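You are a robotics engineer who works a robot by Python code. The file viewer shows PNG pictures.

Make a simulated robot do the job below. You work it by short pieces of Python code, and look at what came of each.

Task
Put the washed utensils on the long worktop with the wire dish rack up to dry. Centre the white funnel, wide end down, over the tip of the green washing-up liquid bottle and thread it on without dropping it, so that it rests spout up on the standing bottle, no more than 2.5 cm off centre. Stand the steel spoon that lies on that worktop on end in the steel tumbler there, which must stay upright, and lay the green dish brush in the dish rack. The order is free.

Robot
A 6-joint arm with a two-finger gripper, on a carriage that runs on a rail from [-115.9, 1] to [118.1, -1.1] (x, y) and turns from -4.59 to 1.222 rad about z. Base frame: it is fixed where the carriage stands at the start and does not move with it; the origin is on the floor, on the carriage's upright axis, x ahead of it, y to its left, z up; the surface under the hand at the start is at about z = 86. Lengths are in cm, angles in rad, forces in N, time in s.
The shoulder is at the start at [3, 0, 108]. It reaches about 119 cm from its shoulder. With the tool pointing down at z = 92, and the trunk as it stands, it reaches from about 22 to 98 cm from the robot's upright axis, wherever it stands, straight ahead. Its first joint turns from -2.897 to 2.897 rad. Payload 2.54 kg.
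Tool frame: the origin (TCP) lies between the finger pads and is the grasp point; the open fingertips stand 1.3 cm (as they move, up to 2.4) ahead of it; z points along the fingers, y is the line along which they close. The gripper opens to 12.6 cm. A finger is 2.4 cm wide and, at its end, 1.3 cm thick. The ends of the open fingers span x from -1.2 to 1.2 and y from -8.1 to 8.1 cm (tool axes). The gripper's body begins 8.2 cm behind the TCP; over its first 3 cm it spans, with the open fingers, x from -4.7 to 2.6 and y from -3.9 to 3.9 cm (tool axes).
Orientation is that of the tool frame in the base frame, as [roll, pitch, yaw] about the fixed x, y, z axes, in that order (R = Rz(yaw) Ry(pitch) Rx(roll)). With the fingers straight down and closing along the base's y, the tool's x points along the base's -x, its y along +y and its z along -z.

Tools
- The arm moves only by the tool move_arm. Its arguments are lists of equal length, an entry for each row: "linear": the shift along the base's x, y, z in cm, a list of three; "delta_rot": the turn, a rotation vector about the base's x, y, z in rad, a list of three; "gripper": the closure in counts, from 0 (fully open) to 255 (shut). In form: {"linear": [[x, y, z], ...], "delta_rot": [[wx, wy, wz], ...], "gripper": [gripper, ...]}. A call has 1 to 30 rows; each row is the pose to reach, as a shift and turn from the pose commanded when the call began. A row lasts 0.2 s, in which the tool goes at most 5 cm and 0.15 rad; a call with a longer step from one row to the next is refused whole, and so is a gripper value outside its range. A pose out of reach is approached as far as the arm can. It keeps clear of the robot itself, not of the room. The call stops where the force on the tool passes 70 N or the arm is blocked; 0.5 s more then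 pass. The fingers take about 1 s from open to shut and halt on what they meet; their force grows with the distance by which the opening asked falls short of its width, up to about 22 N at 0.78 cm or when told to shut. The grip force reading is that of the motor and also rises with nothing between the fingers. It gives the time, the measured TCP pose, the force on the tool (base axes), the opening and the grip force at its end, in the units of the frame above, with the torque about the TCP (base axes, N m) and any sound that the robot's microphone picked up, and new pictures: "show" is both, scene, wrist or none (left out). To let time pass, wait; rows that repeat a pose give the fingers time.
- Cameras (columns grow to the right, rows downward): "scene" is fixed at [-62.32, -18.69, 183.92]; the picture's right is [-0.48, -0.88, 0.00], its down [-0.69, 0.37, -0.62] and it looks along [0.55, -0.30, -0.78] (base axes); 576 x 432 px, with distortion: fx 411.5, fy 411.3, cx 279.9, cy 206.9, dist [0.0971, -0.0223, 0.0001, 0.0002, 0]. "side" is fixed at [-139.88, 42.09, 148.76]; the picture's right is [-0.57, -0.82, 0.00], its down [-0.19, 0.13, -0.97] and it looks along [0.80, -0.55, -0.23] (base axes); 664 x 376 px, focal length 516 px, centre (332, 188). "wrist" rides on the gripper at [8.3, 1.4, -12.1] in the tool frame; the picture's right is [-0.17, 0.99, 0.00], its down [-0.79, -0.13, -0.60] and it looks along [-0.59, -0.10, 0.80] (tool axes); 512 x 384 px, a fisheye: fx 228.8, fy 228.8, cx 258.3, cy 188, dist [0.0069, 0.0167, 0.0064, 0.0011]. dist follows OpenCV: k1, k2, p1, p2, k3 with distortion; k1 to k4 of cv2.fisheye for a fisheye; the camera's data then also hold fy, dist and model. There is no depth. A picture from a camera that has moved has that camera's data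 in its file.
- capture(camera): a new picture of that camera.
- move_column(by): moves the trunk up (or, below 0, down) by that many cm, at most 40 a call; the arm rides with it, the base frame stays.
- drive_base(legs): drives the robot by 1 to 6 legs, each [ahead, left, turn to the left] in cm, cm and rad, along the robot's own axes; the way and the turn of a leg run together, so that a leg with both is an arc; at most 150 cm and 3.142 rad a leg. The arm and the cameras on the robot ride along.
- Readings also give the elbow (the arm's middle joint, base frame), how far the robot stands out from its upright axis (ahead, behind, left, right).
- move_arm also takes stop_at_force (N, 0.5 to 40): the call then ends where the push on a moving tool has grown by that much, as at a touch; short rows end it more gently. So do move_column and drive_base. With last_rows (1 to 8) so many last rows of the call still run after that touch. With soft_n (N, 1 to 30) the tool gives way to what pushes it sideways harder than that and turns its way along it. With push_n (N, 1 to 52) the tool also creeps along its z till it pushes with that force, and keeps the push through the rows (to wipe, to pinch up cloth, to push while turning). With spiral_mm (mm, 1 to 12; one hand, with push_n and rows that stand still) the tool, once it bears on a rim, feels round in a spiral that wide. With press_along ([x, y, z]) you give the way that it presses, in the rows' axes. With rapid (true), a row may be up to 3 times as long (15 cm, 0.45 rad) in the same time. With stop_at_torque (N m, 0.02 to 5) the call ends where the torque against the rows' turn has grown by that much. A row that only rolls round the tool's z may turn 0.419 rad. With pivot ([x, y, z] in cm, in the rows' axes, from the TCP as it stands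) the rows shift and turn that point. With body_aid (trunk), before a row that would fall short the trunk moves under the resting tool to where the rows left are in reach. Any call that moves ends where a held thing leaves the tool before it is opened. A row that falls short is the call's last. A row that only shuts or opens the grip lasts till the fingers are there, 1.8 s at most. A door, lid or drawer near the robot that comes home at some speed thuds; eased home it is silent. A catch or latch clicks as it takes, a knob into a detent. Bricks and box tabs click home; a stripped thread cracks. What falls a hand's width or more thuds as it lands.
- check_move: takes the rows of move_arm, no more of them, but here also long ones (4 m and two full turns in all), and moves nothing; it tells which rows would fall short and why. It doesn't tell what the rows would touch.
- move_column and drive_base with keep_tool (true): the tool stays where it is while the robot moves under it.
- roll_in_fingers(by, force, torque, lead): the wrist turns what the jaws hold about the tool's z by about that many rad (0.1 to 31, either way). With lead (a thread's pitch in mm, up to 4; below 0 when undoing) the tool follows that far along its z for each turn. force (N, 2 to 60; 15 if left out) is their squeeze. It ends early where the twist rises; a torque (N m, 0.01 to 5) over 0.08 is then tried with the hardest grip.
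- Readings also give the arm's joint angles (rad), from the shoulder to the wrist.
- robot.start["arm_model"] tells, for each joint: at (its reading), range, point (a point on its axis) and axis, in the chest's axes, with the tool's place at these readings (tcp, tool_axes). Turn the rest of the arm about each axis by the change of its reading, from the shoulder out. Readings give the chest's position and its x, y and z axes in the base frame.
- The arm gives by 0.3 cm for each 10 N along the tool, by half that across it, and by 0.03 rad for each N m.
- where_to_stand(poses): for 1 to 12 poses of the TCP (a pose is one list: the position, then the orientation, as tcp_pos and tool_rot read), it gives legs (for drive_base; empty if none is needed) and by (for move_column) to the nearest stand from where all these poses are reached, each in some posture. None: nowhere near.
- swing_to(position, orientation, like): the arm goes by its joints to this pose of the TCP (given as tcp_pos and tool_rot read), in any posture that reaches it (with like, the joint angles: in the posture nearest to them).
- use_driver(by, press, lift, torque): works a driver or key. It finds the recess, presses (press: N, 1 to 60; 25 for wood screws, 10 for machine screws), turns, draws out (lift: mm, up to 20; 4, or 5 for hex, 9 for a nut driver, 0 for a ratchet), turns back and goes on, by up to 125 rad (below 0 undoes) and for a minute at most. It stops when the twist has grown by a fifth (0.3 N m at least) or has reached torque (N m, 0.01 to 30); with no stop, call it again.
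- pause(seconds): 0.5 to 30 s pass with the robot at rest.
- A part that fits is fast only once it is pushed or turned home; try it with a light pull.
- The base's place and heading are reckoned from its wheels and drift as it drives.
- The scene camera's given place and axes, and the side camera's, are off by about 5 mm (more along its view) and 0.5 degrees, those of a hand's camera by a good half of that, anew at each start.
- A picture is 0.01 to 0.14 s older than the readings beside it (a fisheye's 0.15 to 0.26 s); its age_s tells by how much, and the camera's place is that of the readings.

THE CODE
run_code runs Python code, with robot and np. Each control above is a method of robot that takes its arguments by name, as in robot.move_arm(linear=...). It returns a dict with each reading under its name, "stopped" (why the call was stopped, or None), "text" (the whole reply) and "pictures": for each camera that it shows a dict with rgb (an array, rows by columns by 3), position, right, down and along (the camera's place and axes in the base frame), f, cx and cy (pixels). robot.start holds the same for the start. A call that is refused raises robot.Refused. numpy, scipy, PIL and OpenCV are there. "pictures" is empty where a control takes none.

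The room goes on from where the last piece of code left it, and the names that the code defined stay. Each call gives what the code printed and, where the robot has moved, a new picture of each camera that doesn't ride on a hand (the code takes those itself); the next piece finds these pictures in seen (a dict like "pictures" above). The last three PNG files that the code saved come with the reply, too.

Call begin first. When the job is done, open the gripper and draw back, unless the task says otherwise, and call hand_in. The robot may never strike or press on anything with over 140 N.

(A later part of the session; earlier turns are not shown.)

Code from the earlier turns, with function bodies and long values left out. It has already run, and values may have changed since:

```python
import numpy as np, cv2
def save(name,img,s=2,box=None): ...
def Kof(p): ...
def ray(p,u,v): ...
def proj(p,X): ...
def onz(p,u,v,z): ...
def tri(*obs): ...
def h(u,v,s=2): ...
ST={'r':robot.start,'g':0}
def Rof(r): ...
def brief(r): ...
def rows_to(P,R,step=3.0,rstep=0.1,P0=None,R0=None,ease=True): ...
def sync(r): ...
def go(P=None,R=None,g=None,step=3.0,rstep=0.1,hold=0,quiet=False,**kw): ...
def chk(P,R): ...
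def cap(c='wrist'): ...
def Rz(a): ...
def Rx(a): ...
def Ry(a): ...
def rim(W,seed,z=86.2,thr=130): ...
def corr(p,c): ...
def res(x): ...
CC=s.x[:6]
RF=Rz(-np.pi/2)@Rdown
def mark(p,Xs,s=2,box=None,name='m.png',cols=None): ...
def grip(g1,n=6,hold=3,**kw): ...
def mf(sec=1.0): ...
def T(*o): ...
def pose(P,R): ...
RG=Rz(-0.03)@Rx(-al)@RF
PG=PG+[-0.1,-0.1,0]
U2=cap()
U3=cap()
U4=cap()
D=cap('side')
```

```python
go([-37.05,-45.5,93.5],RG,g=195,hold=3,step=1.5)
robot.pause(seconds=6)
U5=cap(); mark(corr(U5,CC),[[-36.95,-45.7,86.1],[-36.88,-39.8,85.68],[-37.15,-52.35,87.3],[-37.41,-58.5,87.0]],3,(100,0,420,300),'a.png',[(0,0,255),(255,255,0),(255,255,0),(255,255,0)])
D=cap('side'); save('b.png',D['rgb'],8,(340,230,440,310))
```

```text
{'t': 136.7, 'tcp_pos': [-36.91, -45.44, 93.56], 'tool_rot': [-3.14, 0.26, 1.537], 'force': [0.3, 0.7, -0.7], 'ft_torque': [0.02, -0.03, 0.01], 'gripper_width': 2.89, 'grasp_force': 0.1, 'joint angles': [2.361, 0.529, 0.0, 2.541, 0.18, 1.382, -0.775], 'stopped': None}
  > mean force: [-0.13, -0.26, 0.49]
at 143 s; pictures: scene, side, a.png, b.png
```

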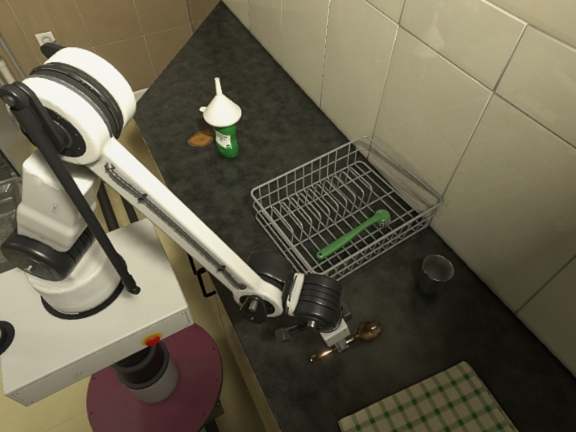

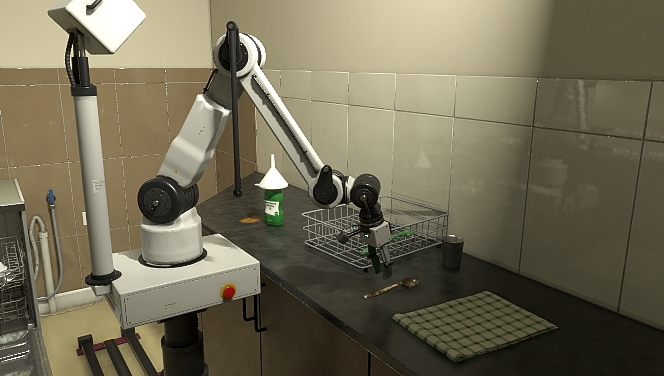

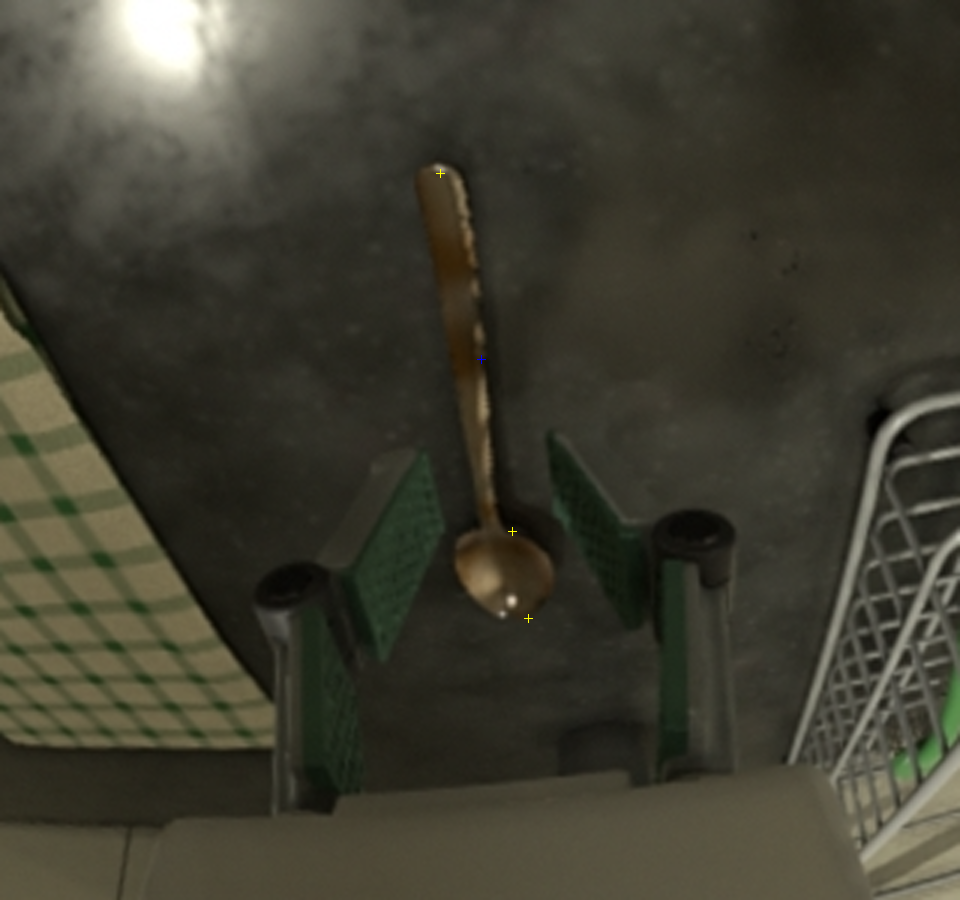

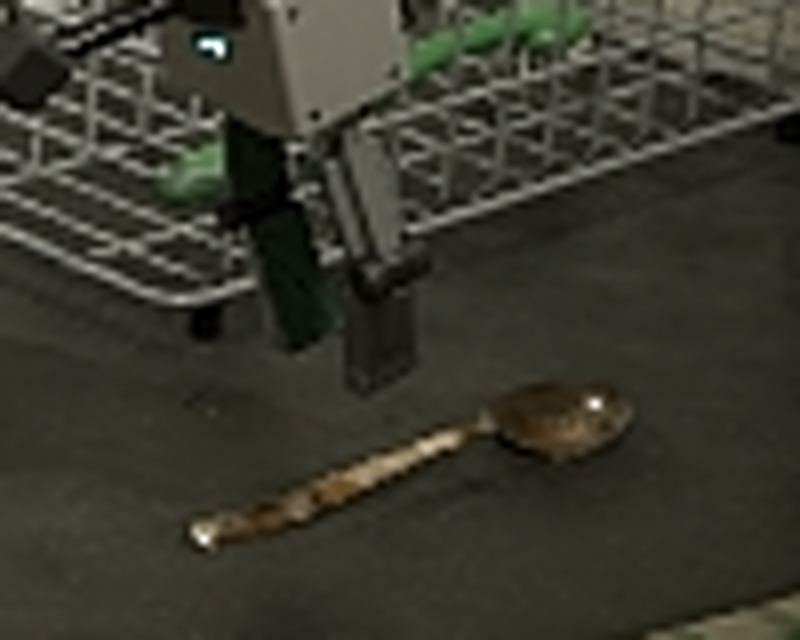

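```python
def c3(u,v): return ((u+.5)/3-.5+100,(v+.5)/3-.5)
U=corr(U5,CC)
for q,z in [((440,168),85.6),((447,230),85.55),((460,300),85.8),((472,390),86.3),((481,460),86.8),((490,525),87.3),((505,618),86.9)]:
    print(onz(U,*c3(*q),z))
RV=Rz(-0.08)@Rx(-0.05)@RF
go([-37.0,-41.4,93],RV,g=250,hold=3,step=1.5)
go([-37.0,-41.4,90.0],RV,hold=2,step=1,stop_at_force=3)
if not ST['r']['stopped']: go([-37.0,-41.4,88.3],RV,hold=2,step=0.1,stop_at_force=2)
print(mf(0.6))
U6=cap(); mark(corr(U6,CC),[],3,(100,0,420,300),'a.png')
D=cap('side'); save('b.png',D['rgb'],8,(340,230,440,310))
```

```text
[-36.85 -39.7   85.6 ]
[-37.08 -41.54  85.55]
[-37.18 -43.7   85.8 ]
[-37.44 -46.64  86.3 ]
[-37.66 -49.16  86.8 ]
[-37.88 -51.85  87.3 ]
[-38.39 -58.42  86.9 ]
{'t': 144.0, 'tcp_pos': [-36.91, -41.47, 92.98], 'tool_rot': [3.141, 0.05, 1.489], 'force': [-0.6, 0.0, -0.3], 'ft_torque': [-0.01, -0.01, 0.04], 'gripper_width': 0.08, 'grasp_force': 0.1, 'joint angles': [2.351, 0.534, 0.0, 2.527, 0.031, 1.532, -0.7], 'stopped': None}
  > mean force: [-0.21, 0.38, -0.2]
{'t': 145.8, 'tcp_pos': [-36.96, -41.31, 90.02], 'tool_rot': [3.141, 0.05, 1.489], 'force': [0.3, 0.3, -0.5], 'ft_torque': [0.02, -0.03, -0.01], 'gripper_width': 0.08, 'grasp_force': 0.1, 'joint angles': [2.351, 0.595, 0.0, 2.594, 0.031, 1.532, -0.7], 'stopped': None}
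  > mean force: [-0.12, -0.19, 0.23]
!! stopped/err stopped in row 19: the force on the tool changed by as much as was asked; the commanded pose now lies on the row's line, as far along as the tool got 0.2109502310972974
t: 150.1
tcp_pos: [-37.0, -41.38, 88.51]
tool_rot: [3.141, 0.05, 1.489]
force: [0.3, 0.5, 0.0]
ft_torque: [0.04, 0.05, -0.01]
gripper_width: 0.02
grasp_force: 0.1
joint angles: [2.351, 0.627, 0.0, 2.627, 0.031, 1.532, -0.7]
elbow: [-15.35, -19.0, 148.06]
joints allow a turn about the tool's z of: [3.665, -2.269]
trunk travel left (down, up): [-33.8, 15.2]
robot x, y, heading: [0.33, -0.02, 0.003]
stands out: [141.2, 139.0, 26.9, 45.9]
chest position: [0.12, 0.06, 111.66]
chest axes: [[1.0, 0.0, 0.0], [0.0, 1.0, -0.0001], [0.0, 0.0001, 1.0]]
stopped in row 19: the force on the tool changed by as much as was asked; the commanded pose now lies on the row's line, as far along as the tool got
{'t': 150.1, 'tcp_pos': [-37.0, -41.38, 88.51], 'tool_rot': [3.141, 0.05, 1.489], 'force': [0.3, 0.5, 0.0], 'ft_torque': [0.04, 0.05, -0.01], 'gripper_width': 0.02, 'grasp_force': 0.1, 'joint angles': [2.351, 0.627, 0.0, 2.627, 0.031, 1.532, -0.7], 'stopped': "stopped in row 19: the force on the tool changed by as much as was asked; the commanded pose now lies on the row's line, as far along as the tool got"}
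  > stopped in row 19: the force on the tool changed by as much as was asked; the commanded pose now lies on the row's line, as far along as the tool got
(array([-0.34, -0.33,  0.35]), array([-36.99, -41.37,  88.49]), array([ 0.01, -0.01, -0.01]))
at 151 s; pictures: scene, side, a.png, b.png
```

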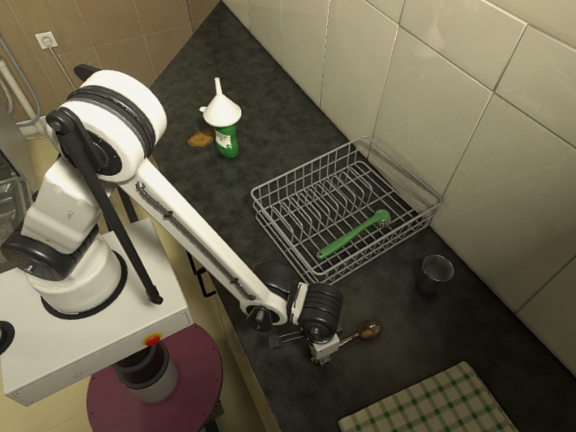

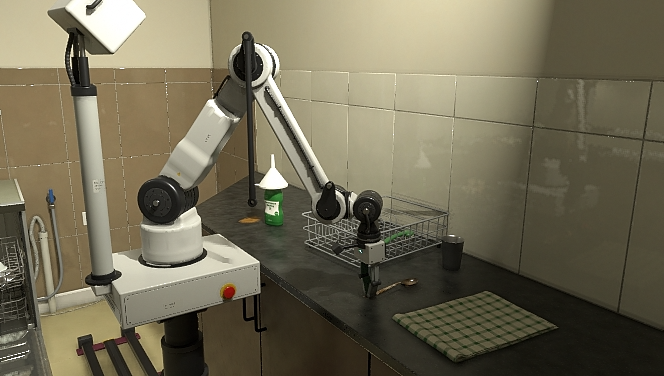

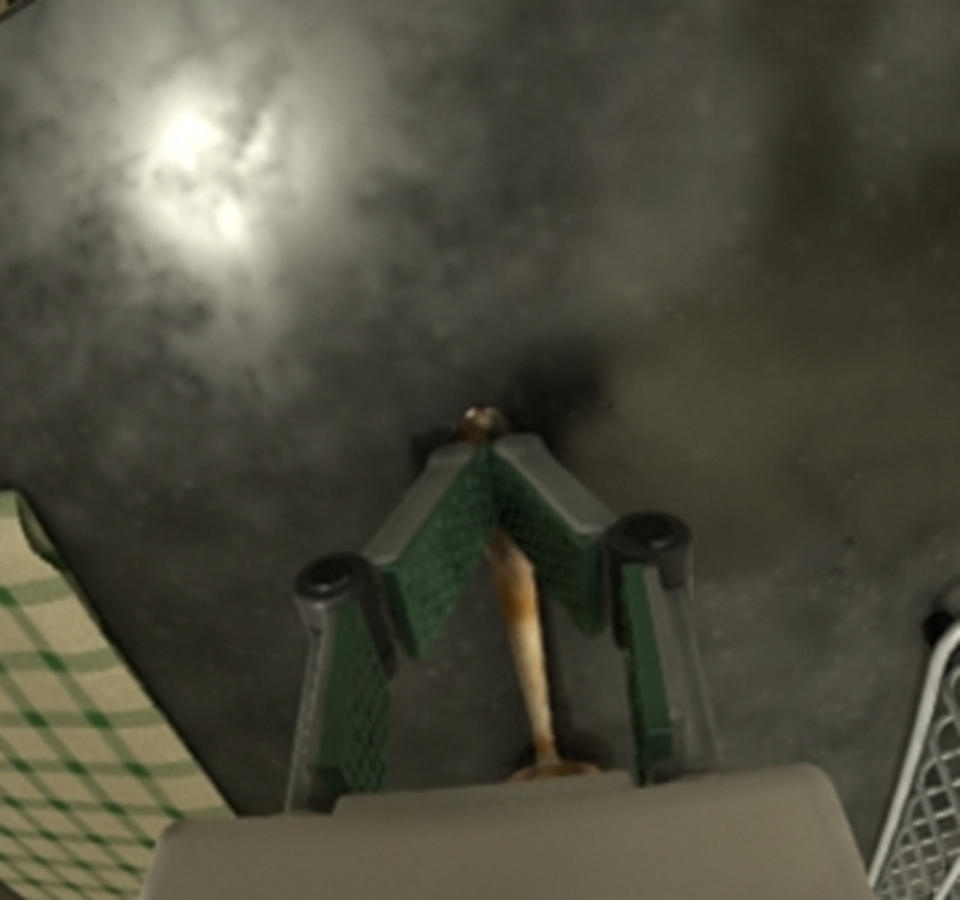

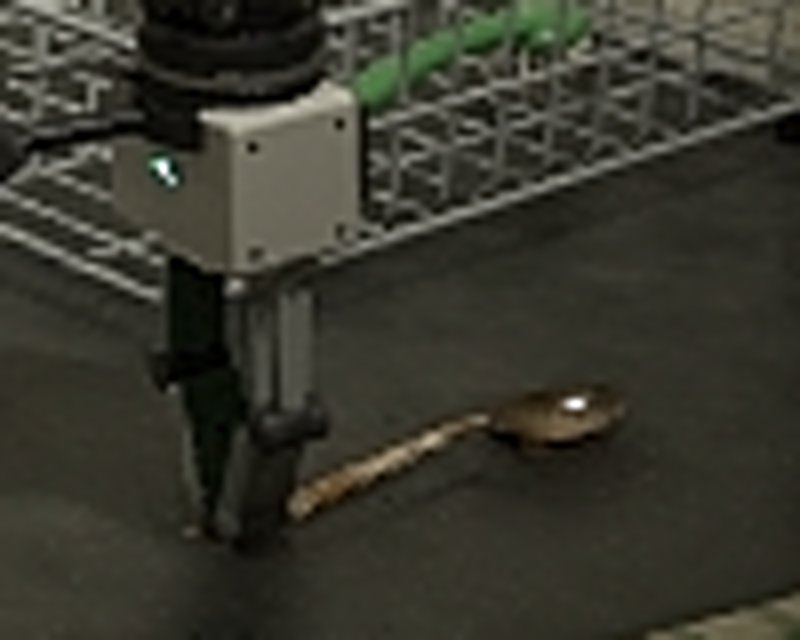

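```python
go(ST['P']+[0,0,3.5],RV,hold=1,step=1)
al=0.19
RG=Rz(-0.05)@Rx(-al)@RF
go([-37.3,-47.0,92.5],RG,g=205,hold=3,step=1.5)
U7=cap(); mark(corr(U7,CC),[],3,(100,0,420,300),'a.png')
D=cap('side'); save('b.png',D['rgb'],8,(340,230,440,310))
```

```text
{'t': 152.0, 'tcp_pos': [-36.83, -41.28, 92.09], 'tool_rot': [3.141, 0.05, 1.489], 'force': [-0.1, 0.8, 0.2], 'ft_torque': [0.02, 0.03, -0.01], 'gripper_width': 0.08, 'grasp_force': 0.1, 'joint angles': [2.351, 0.553, 0.0, 2.55, 0.031, 1.532, -0.7], 'stopped': None}
{'t': 153.5, 'tcp_pos': [-37.13, -47.05, 92.51], 'tool_rot': [-3.141, 0.188, 1.514], 'force': [-0.1, 0.0, 1.2], 'ft_torque': [0.0, -0.03, 0.01], 'gripper_width': 2.37, 'grasp_force': 0.0, 'joint angles': [2.323, 0.578, 0.0, 2.52, 0.122, 1.426, -0.707], 'stopped': None}
  > mean force: [0.01, -0.35, 0.05]
at 154 s; pictures: scene, side, a.png, b.png
```

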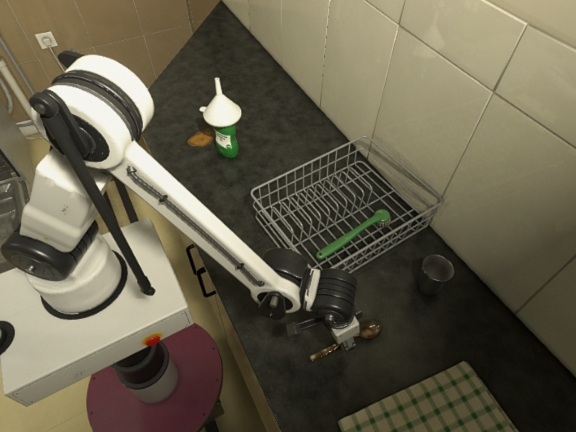

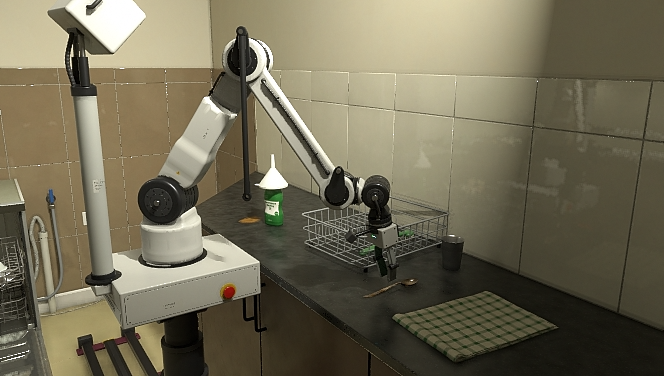

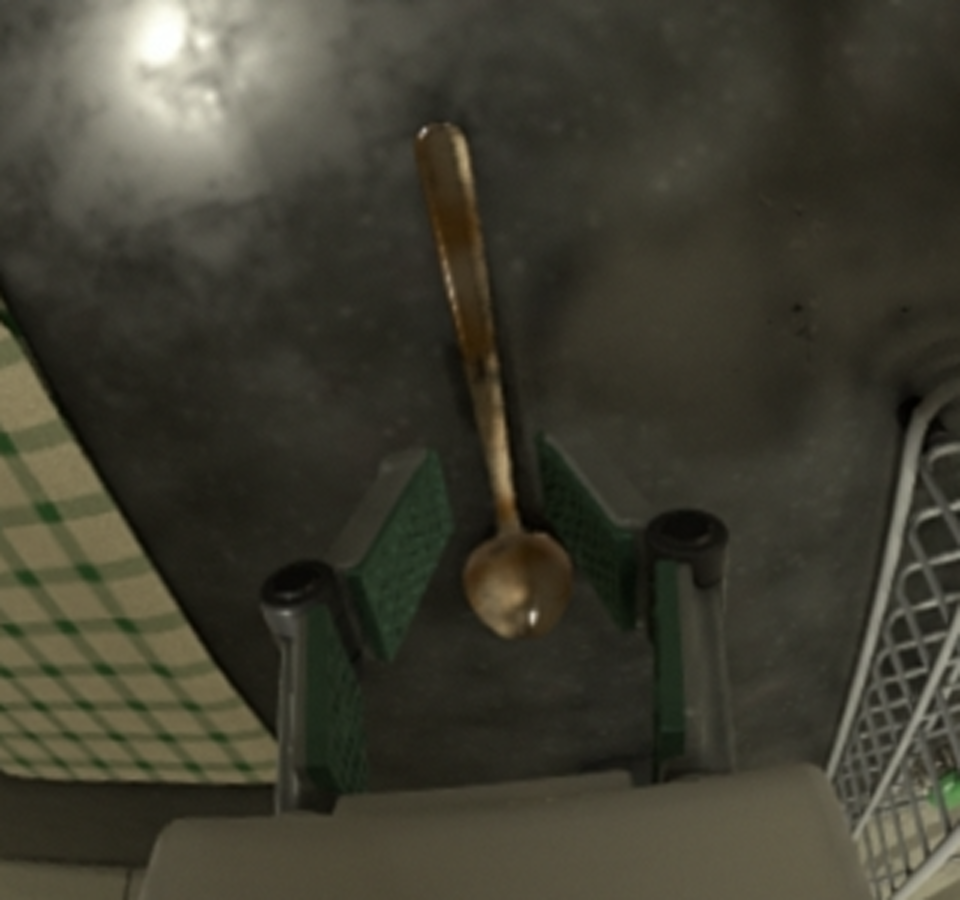

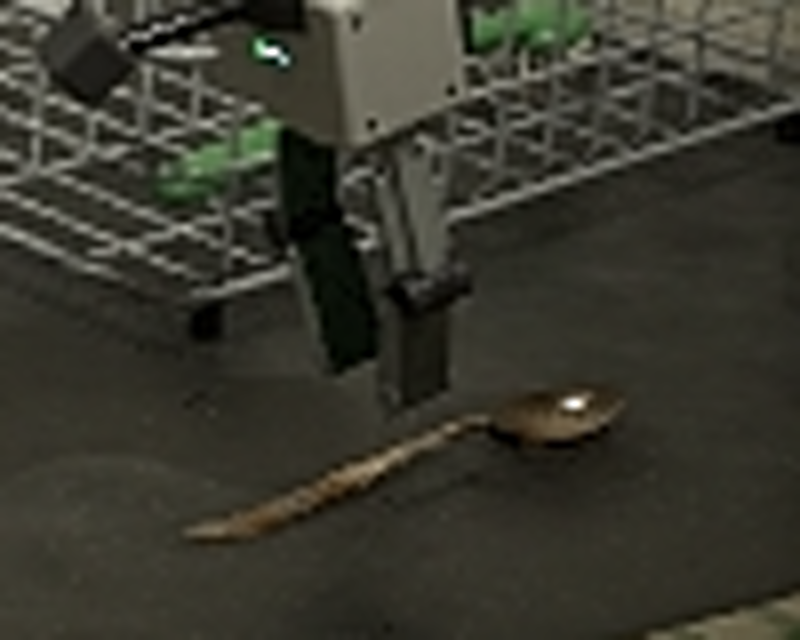

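```python
U=corr(U7,CC)
L=[onz(U,*c3(*q),z) for q,z in [((440,125),85.6),((453,210),85.55),((469,295),85.9),((483,370),86.35),((497,450),86.8),((510,528),87.3),((525,638),86.9)]]
L=np.array(L); print(L)
kx=np.polyfit(L[:,1],L[:,0],1); print(kx)
yc=-48.4; xc=np.polyval(kx,yc)
RG=Rz(-kx[0])@Rx(-al)@RF
PG=np.array([xc,yc,86.2])-2.4*RG[:,2]; print(PG)
off=np.array(ST['r']['tcp_pos'])-ST['P']; print(off)
go(PG+[-off[0],0,0.9],RG,g=212,hold=2,step=1,stop_at_force=3)
if not ST['r']['stopped']: go(ST['P']+[0,0,-1.5],RG,hold=2,step=0.1,stop_at_force=2)
print(mf(0.6))
U8=cap(); mark(corr(U8,CC),[np.array(ST['r']['tcp_pos'])+2.0*RG[:,2]],3,(100,0,420,300),'a.png')
D=cap('side'); save('b.png',D['rgb'],8,(340,230,440,310))
```

```text
[[-36.6  -39.6   85.6 ]
 [-36.83 -41.9   85.55]
 [-36.96 -44.26  85.9 ]
 [-37.07 -46.43  86.35]
 [-37.22 -49.    86.8 ]
 [-37.39 -51.85  87.3 ]
 [-37.99 -58.47  86.9 ]]
[  0.07 -33.85]
[-37.19 -47.95  88.56]
[ 0.17 -0.05  0.01]
{'t': 155.3, 'tcp_pos': [-37.24, -48.06, 89.33], 'tool_rot': [-3.141, 0.19, 1.498], 'force': [0.2, -0.5, 0.6], 'ft_torque': [-0.04, -0.02, -0.01], 'gripper_width': 1.96, 'grasp_force': 0.0, 'joint angles': [2.313, 0.648, 0.0, 2.578, 0.117, 1.421, -0.677], 'stopped': None}
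  > mean force: [0.31, -0.14, -0.7]
!! stopped/err stopped in row 11: the force on the tool changed by as much as was asked; the commanded pose now lies on the row's line, as far along as the tool got 0.604082301792675
t: 158.1
tcp_pos: [-37.33, -47.96, 88.56]
tool_rot: [-3.139, 0.192, 1.498]
force: [-0.1, 0.0, -1.0]
ft_torque: [-0.01, -0.05, 0.0]
gripper_width: 1.96
grasp_force: 0.0
joint angles: [2.313, 0.665, 0.0, 2.595, 0.119, 1.422, -0.679]
elbow: [-15.45, -20.48, 147.01]
joints allow a turn about the tool's z of: [3.665, -2.269]
trunk travel left (down, up): [-33.8, 15.2]
robot x, y, heading: [0.33, -0.02, 0.003]
stands out: [141.2, 139.0, 26.8, 50.9]
chest position: [0.12, 0.05, 111.65]
chest axes: [[1.0, 0.0, 0.0], [0.0, 1.0, 0.0], [0.0, 0.0, 1.0]]
stopped in row 11: the force on the tool changed by as much as was asked; the commanded pose now lies on the row's line, as far along as the tool got
{'t': 158.1, 'tcp_pos': [-37.33, -47.96, 88.56], 'tool_rot': [-3.139, 0.192, 1.498], 'force': [-0.1, 0.0, -1.0], 'ft_torque': [-0.01, -0.05, 0.0], 'gripper_width': 1.96, 'grasp_force': 0.0, 'joint angles': [2.313, 0.665, 0.0, 2.595, 0.119, 1.422, -0.679], 'stopped': "stopped in row 11: the force on the tool changed by as much as was asked; the commanded pose now lies on the row's line, as far along as the tool got"}
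  > stopped in row 11: the force on the tool changed by as much as was asked; the commanded pose now lies on the row's line, as far along as the tool got
(array([-0.05, -0.29,  0.25]), array([-37.33, -47.96,  88.56]), array([-0.01,  0.01,  0.03]))
at 159 s; pictures: scene, side, a.png, b.png
```

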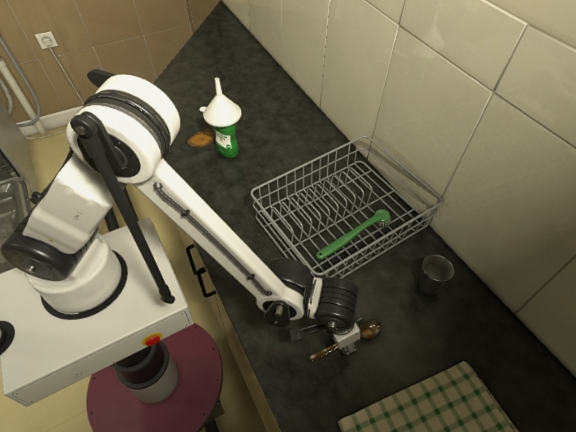

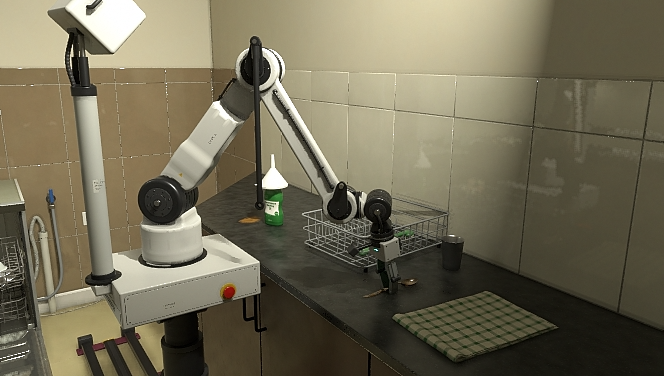

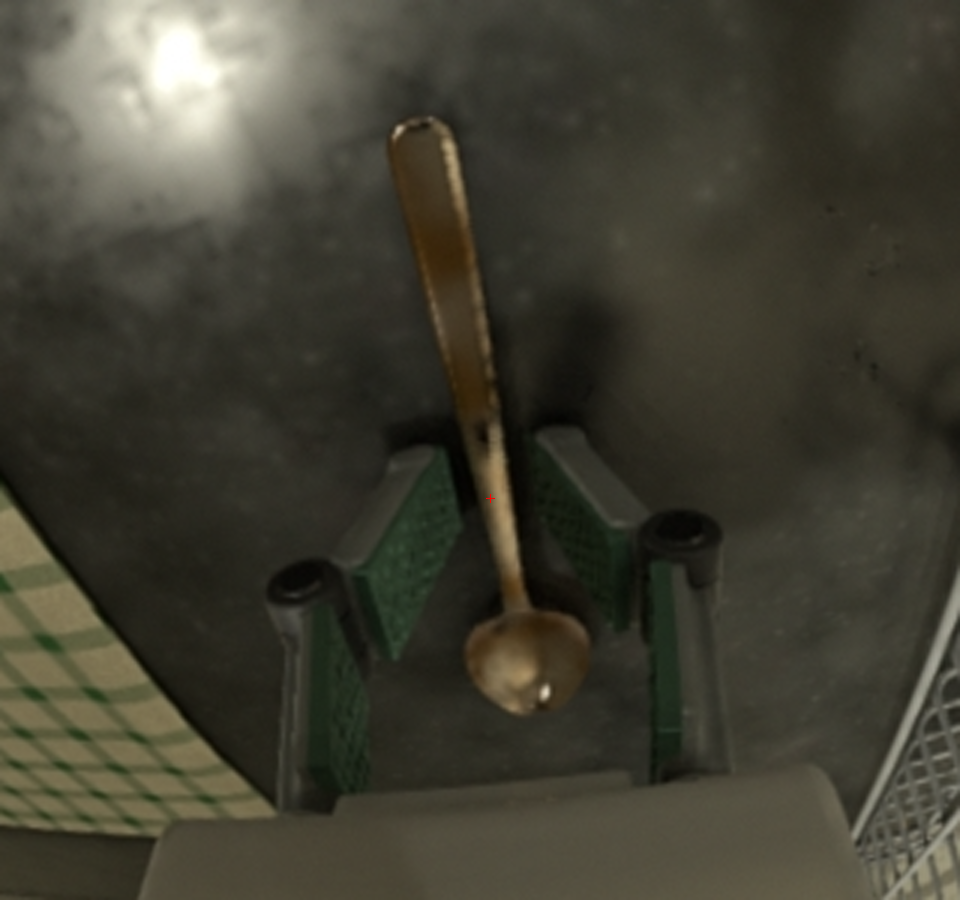

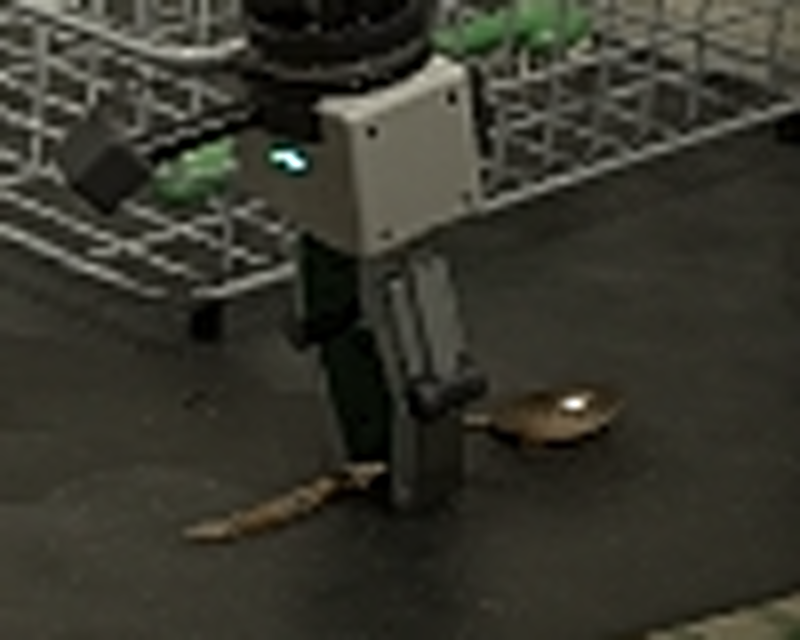

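```python
grip(255,n=14,hold=5)
r=robot.pause(seconds=1); brief(r)
U9=cap(); mark(corr(U9,CC),[],3,(100,0,420,300),'a.png')
D=cap('side'); save('b.png',D['rgb'],8,(340,230,440,310))
```

```text
{'t': 173.0, 'tcp_pos': [-37.34, -47.96, 88.57], 'tool_rot': [-3.139, 0.192, 1.498], 'force': [0.4, -0.3, -0.1], 'ft_torque': [0.01, -0.01, 0.01], 'gripper_width': 0.0, 'grasp_force': 11.3, 'joint angles': [2.313, 0.665, 0.0, 2.595, 0.117, 1.422, -0.679], 'stopped': None}
  > mean force: [0.02, -0.04, -0.01]
{'t': 174.0, 'tcp_pos': [-37.34, -47.96, 88.57], 'tool_rot': [-3.139, 0.192, 1.498], 'force': [0.4, 0.2, -0.1], 'ft_torque': [-0.03, -0.01, 0.0], 'gripper_width': 0.0, 'grasp_force': 11.0, 'joint angles': [2.313, 0.665, 0.0, 2.595, 0.117, 1.422, -0.679], 'stopped': None}
  > mean force: [-0.05, -0.14, -0.17]
at 174 s; pictures: scene, side, a.png, b.png
```

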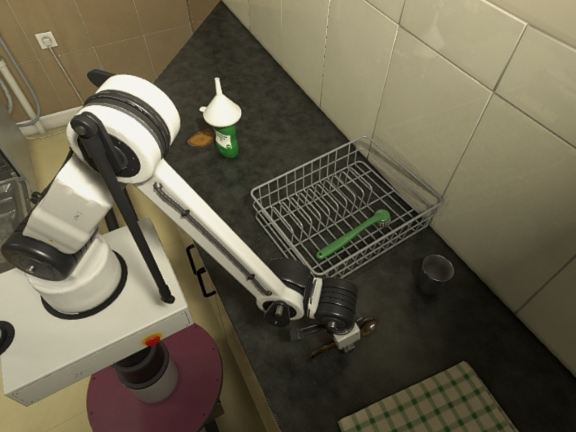

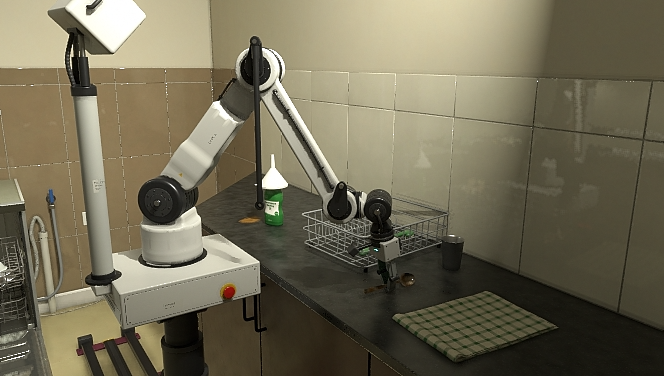

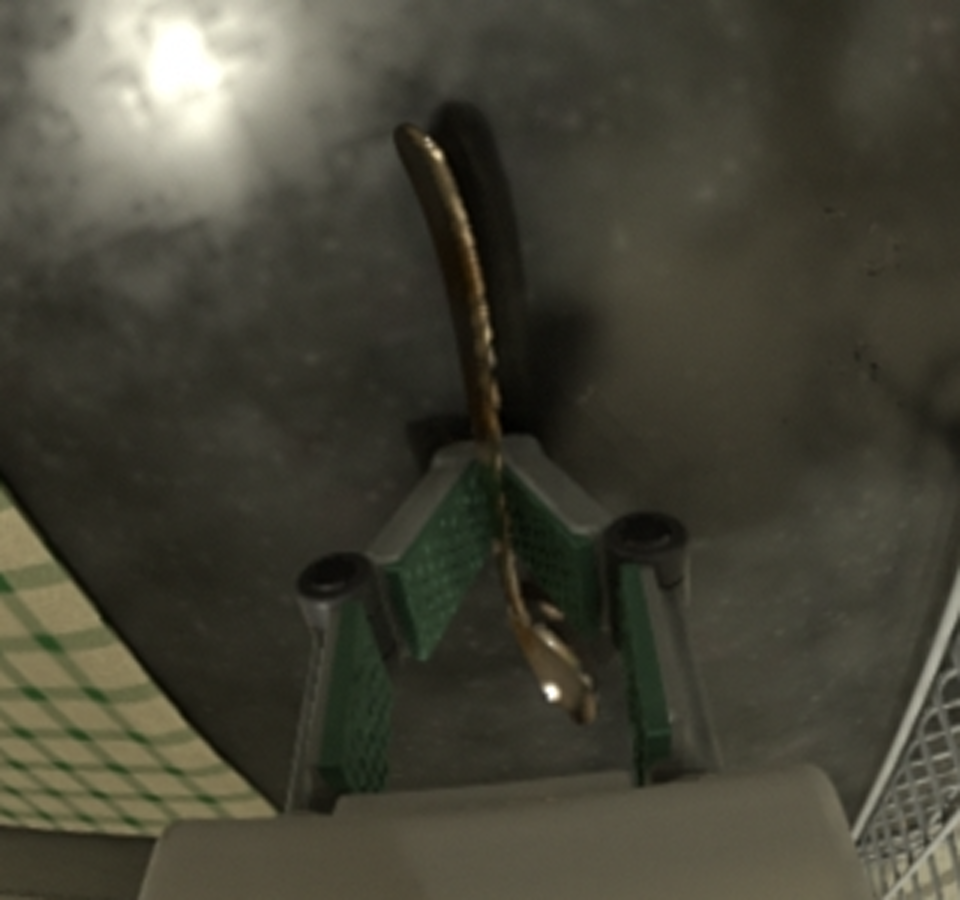

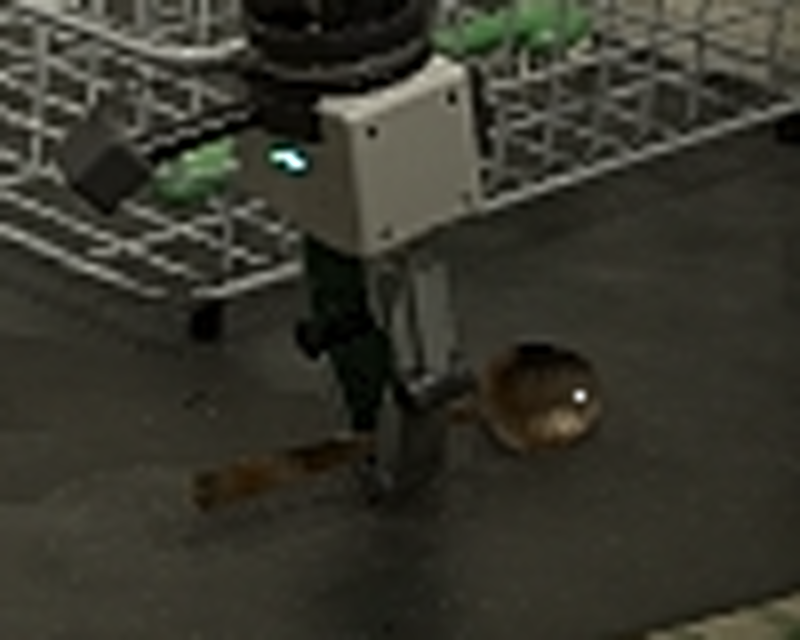

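```python
go(ST['P']+[0,0,0.8],hold=3,step=0.15)
U10=cap(); mark(corr(U10,CC),[],3,(100,0,420,300),'a.png')
D=cap('side'); save('b.png',D['rgb'],8,(340,230,440,310))
```

```text
{'t': 175.9, 'tcp_pos': [-37.38, -47.98, 89.28], 'tool_rot': [-3.139, 0.192, 1.498], 'force': [0.1, 0.3, -1.0], 'ft_torque': [0.04, 0.0, 0.03], 'gripper_width': 0.0, 'grasp_force': 11.2, 'joint angles': [2.313, 0.649, 0.0, 2.578, 0.117, 1.422, -0.679], 'stopped': None}
  > mean force: [0.06, -0.5, -0.31]
at 176 s; pictures: scene, side, a.png, b.png
```

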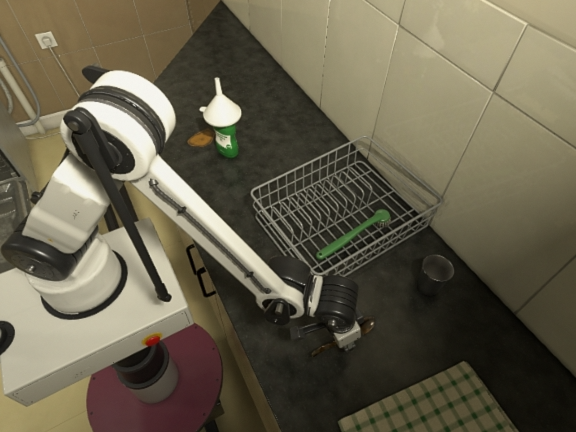

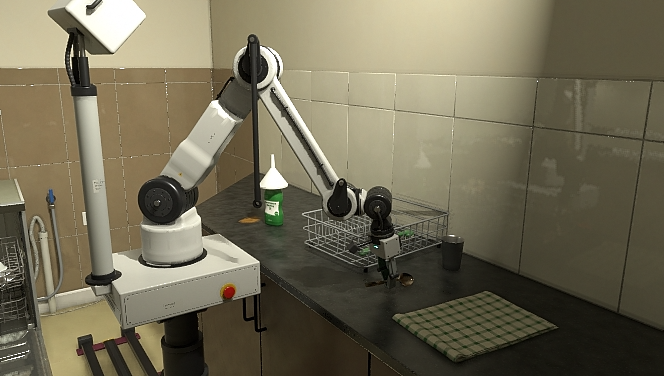

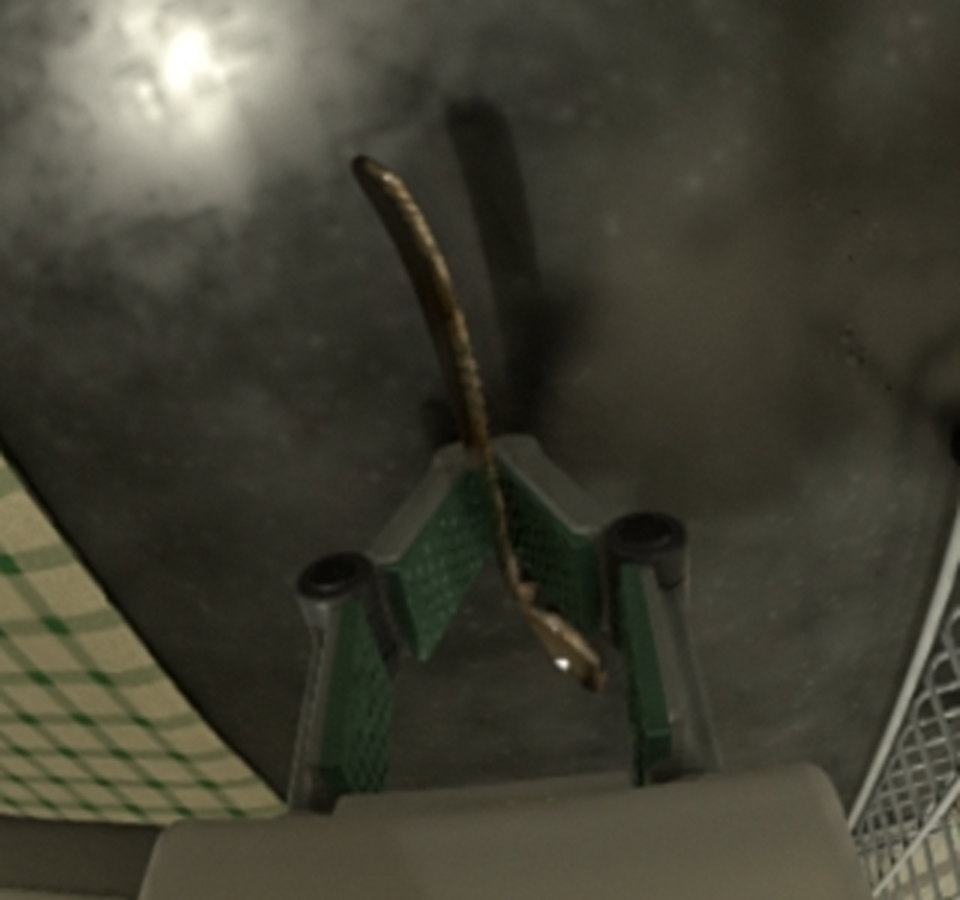

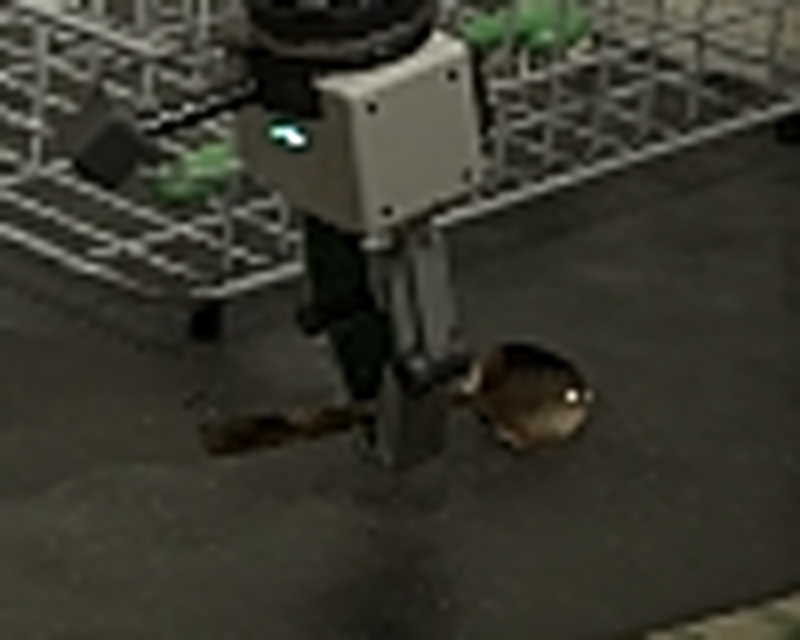

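```python
go(ST['P']+[0,0,0.15],hold=1,step=0.15)
grip(241,n=1,hold=2)
robot.pause(seconds=1)
U10=cap(); mark(corr(U10,CC),[],3,(100,0,420,300),'a.png')
D=cap('side'); save('b.png',D['rgb'],8,(340,230,440,310))
```

```text
{'t': 176.6, 'tcp_pos': [-37.31, -47.97, 89.43], 'tool_rot': [-3.139, 0.192, 1.498], 'force': [-0.3, -0.4, -0.3], 'ft_torque': [0.01, -0.06, 0.03], 'gripper_width': 0.0, 'grasp_force': 10.8, 'joint angles': [2.313, 0.648, 0.0, 2.576, 0.117, 1.422, -0.679], 'stopped': None}
{'t': 177.4, 'tcp_pos': [-37.35, -48.06, 89.59], 'tool_rot': [-3.139, 0.192, 1.498], 'force': [-0.1, -0.3, -0.3], 'ft_torque': [-0.03, -0.01, -0.04], 'gripper_width': 0.52, 'grasp_force': 0.0, 'joint angles': [2.313, 0.646, 0.0, 2.574, 0.117, 1.422, -0.679], 'stopped': None}
  > mean force: [0.08, -0.16, 0.06]
at 178 s; pictures: scene, side, a.png, b.png
```

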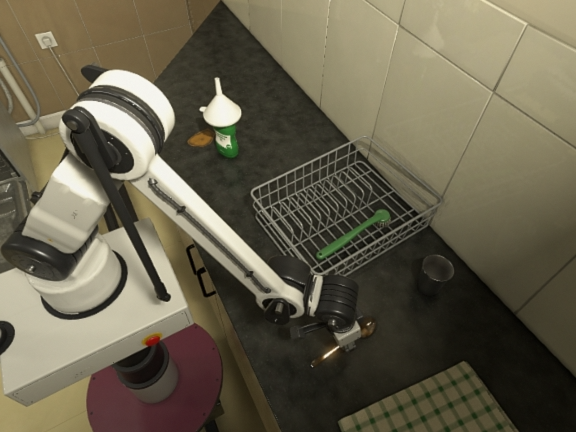

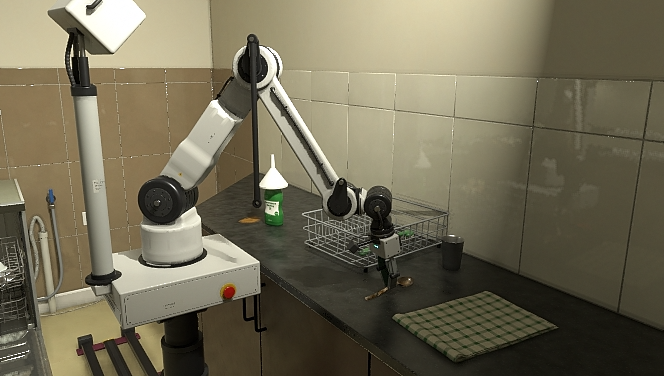

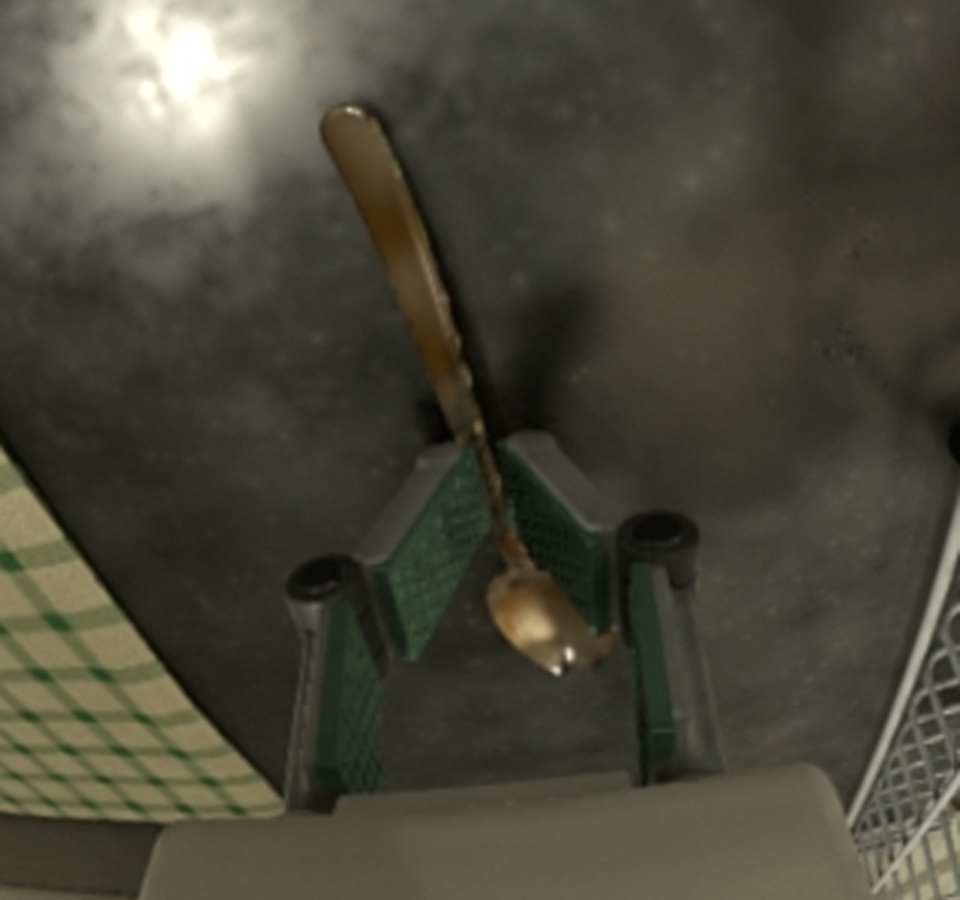

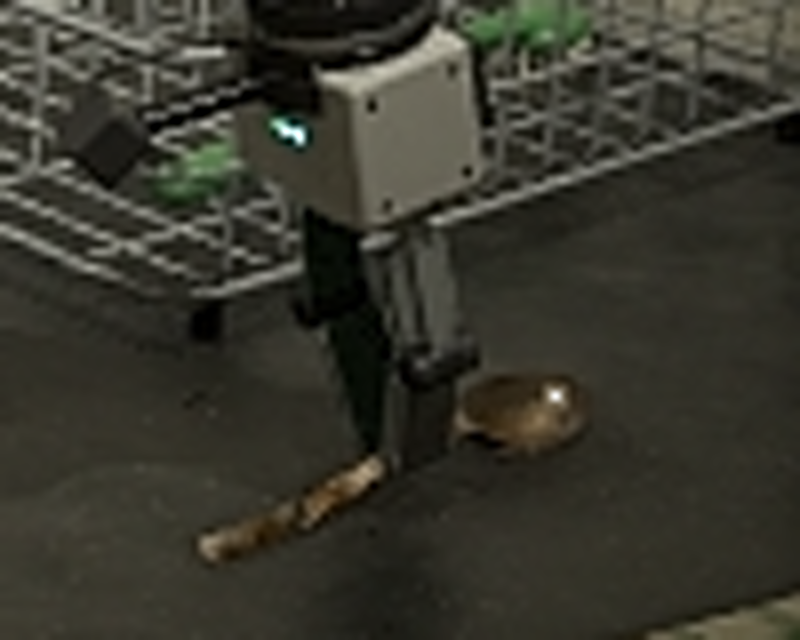

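```python
im=np.mean([cap()['rgb'].astype(float) for i in range(4)],0)
im=(255*(im/255)**0.6).astype(np.uint8)
save('a.png',im,10,(225,115,310,215))
im=np.mean([cap('side')['rgb'].astype(float) for i in range(4)],0)
im=(255*(im/255)**0.55).astype(np.uint8)
save('b.png',im,14,(360,265,420,305))
```

```text
at 178 s; pictures: a.png, b.png
```

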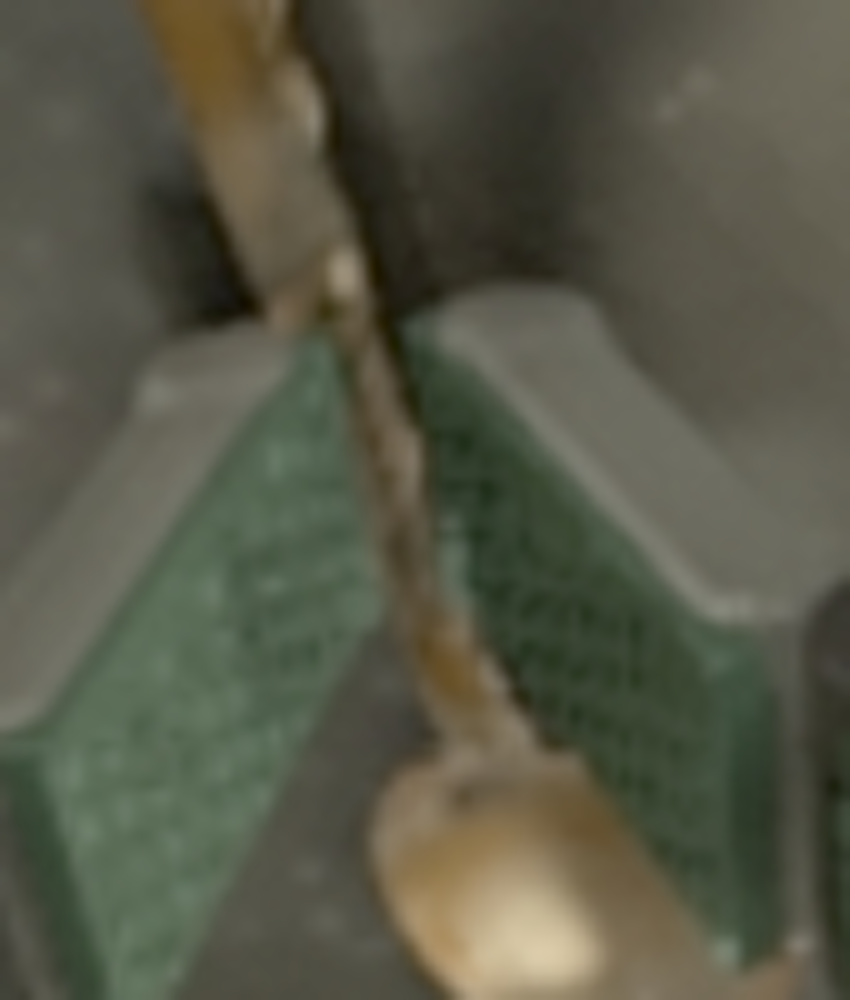

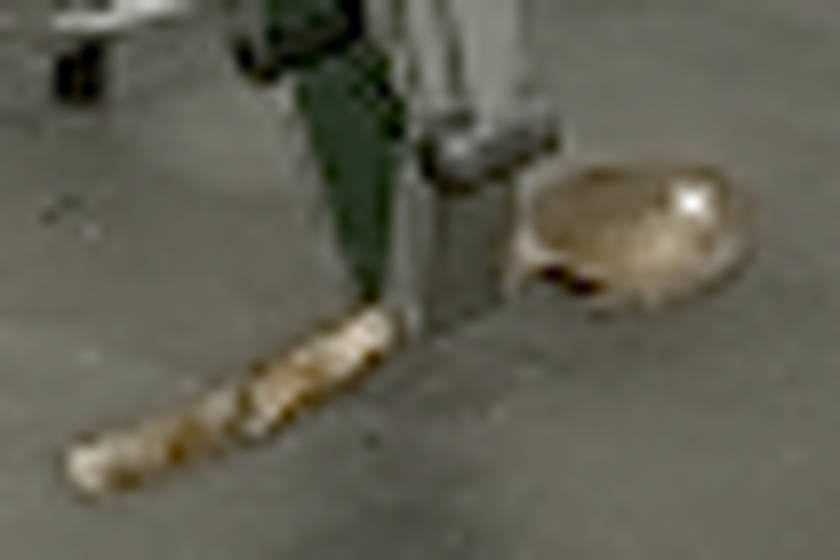

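```python
def look(tag=''):
    im=cap()['rgb']; im=(255*(im/255)**0.7).astype(np.uint8); save('a'+tag+'.png',im,3,(100,0,420,300))
    im=cap('side')['rgb']; im=(255*(im/255)**0.6).astype(np.uint8); save('b'+tag+'.png',im,8,(340,230,440,310))
for i in range(3):
    go(ST['P']+[0,0,-0.13],hold=1,quiet=True); f,p_,t=mf(0.5); print(f,p_)
    if f[2]>2: break
im=cap()['rgb']; im=(255*(im/255)**0.6).astype(np.uint8); save('c.png',im,8,(215,105,320,225))
look()
```

```text
[0.22 0.15 2.14] [-37.35 -48.06  89.55]
at 179 s; pictures: scene, side, c.png, a.png, b.png
```

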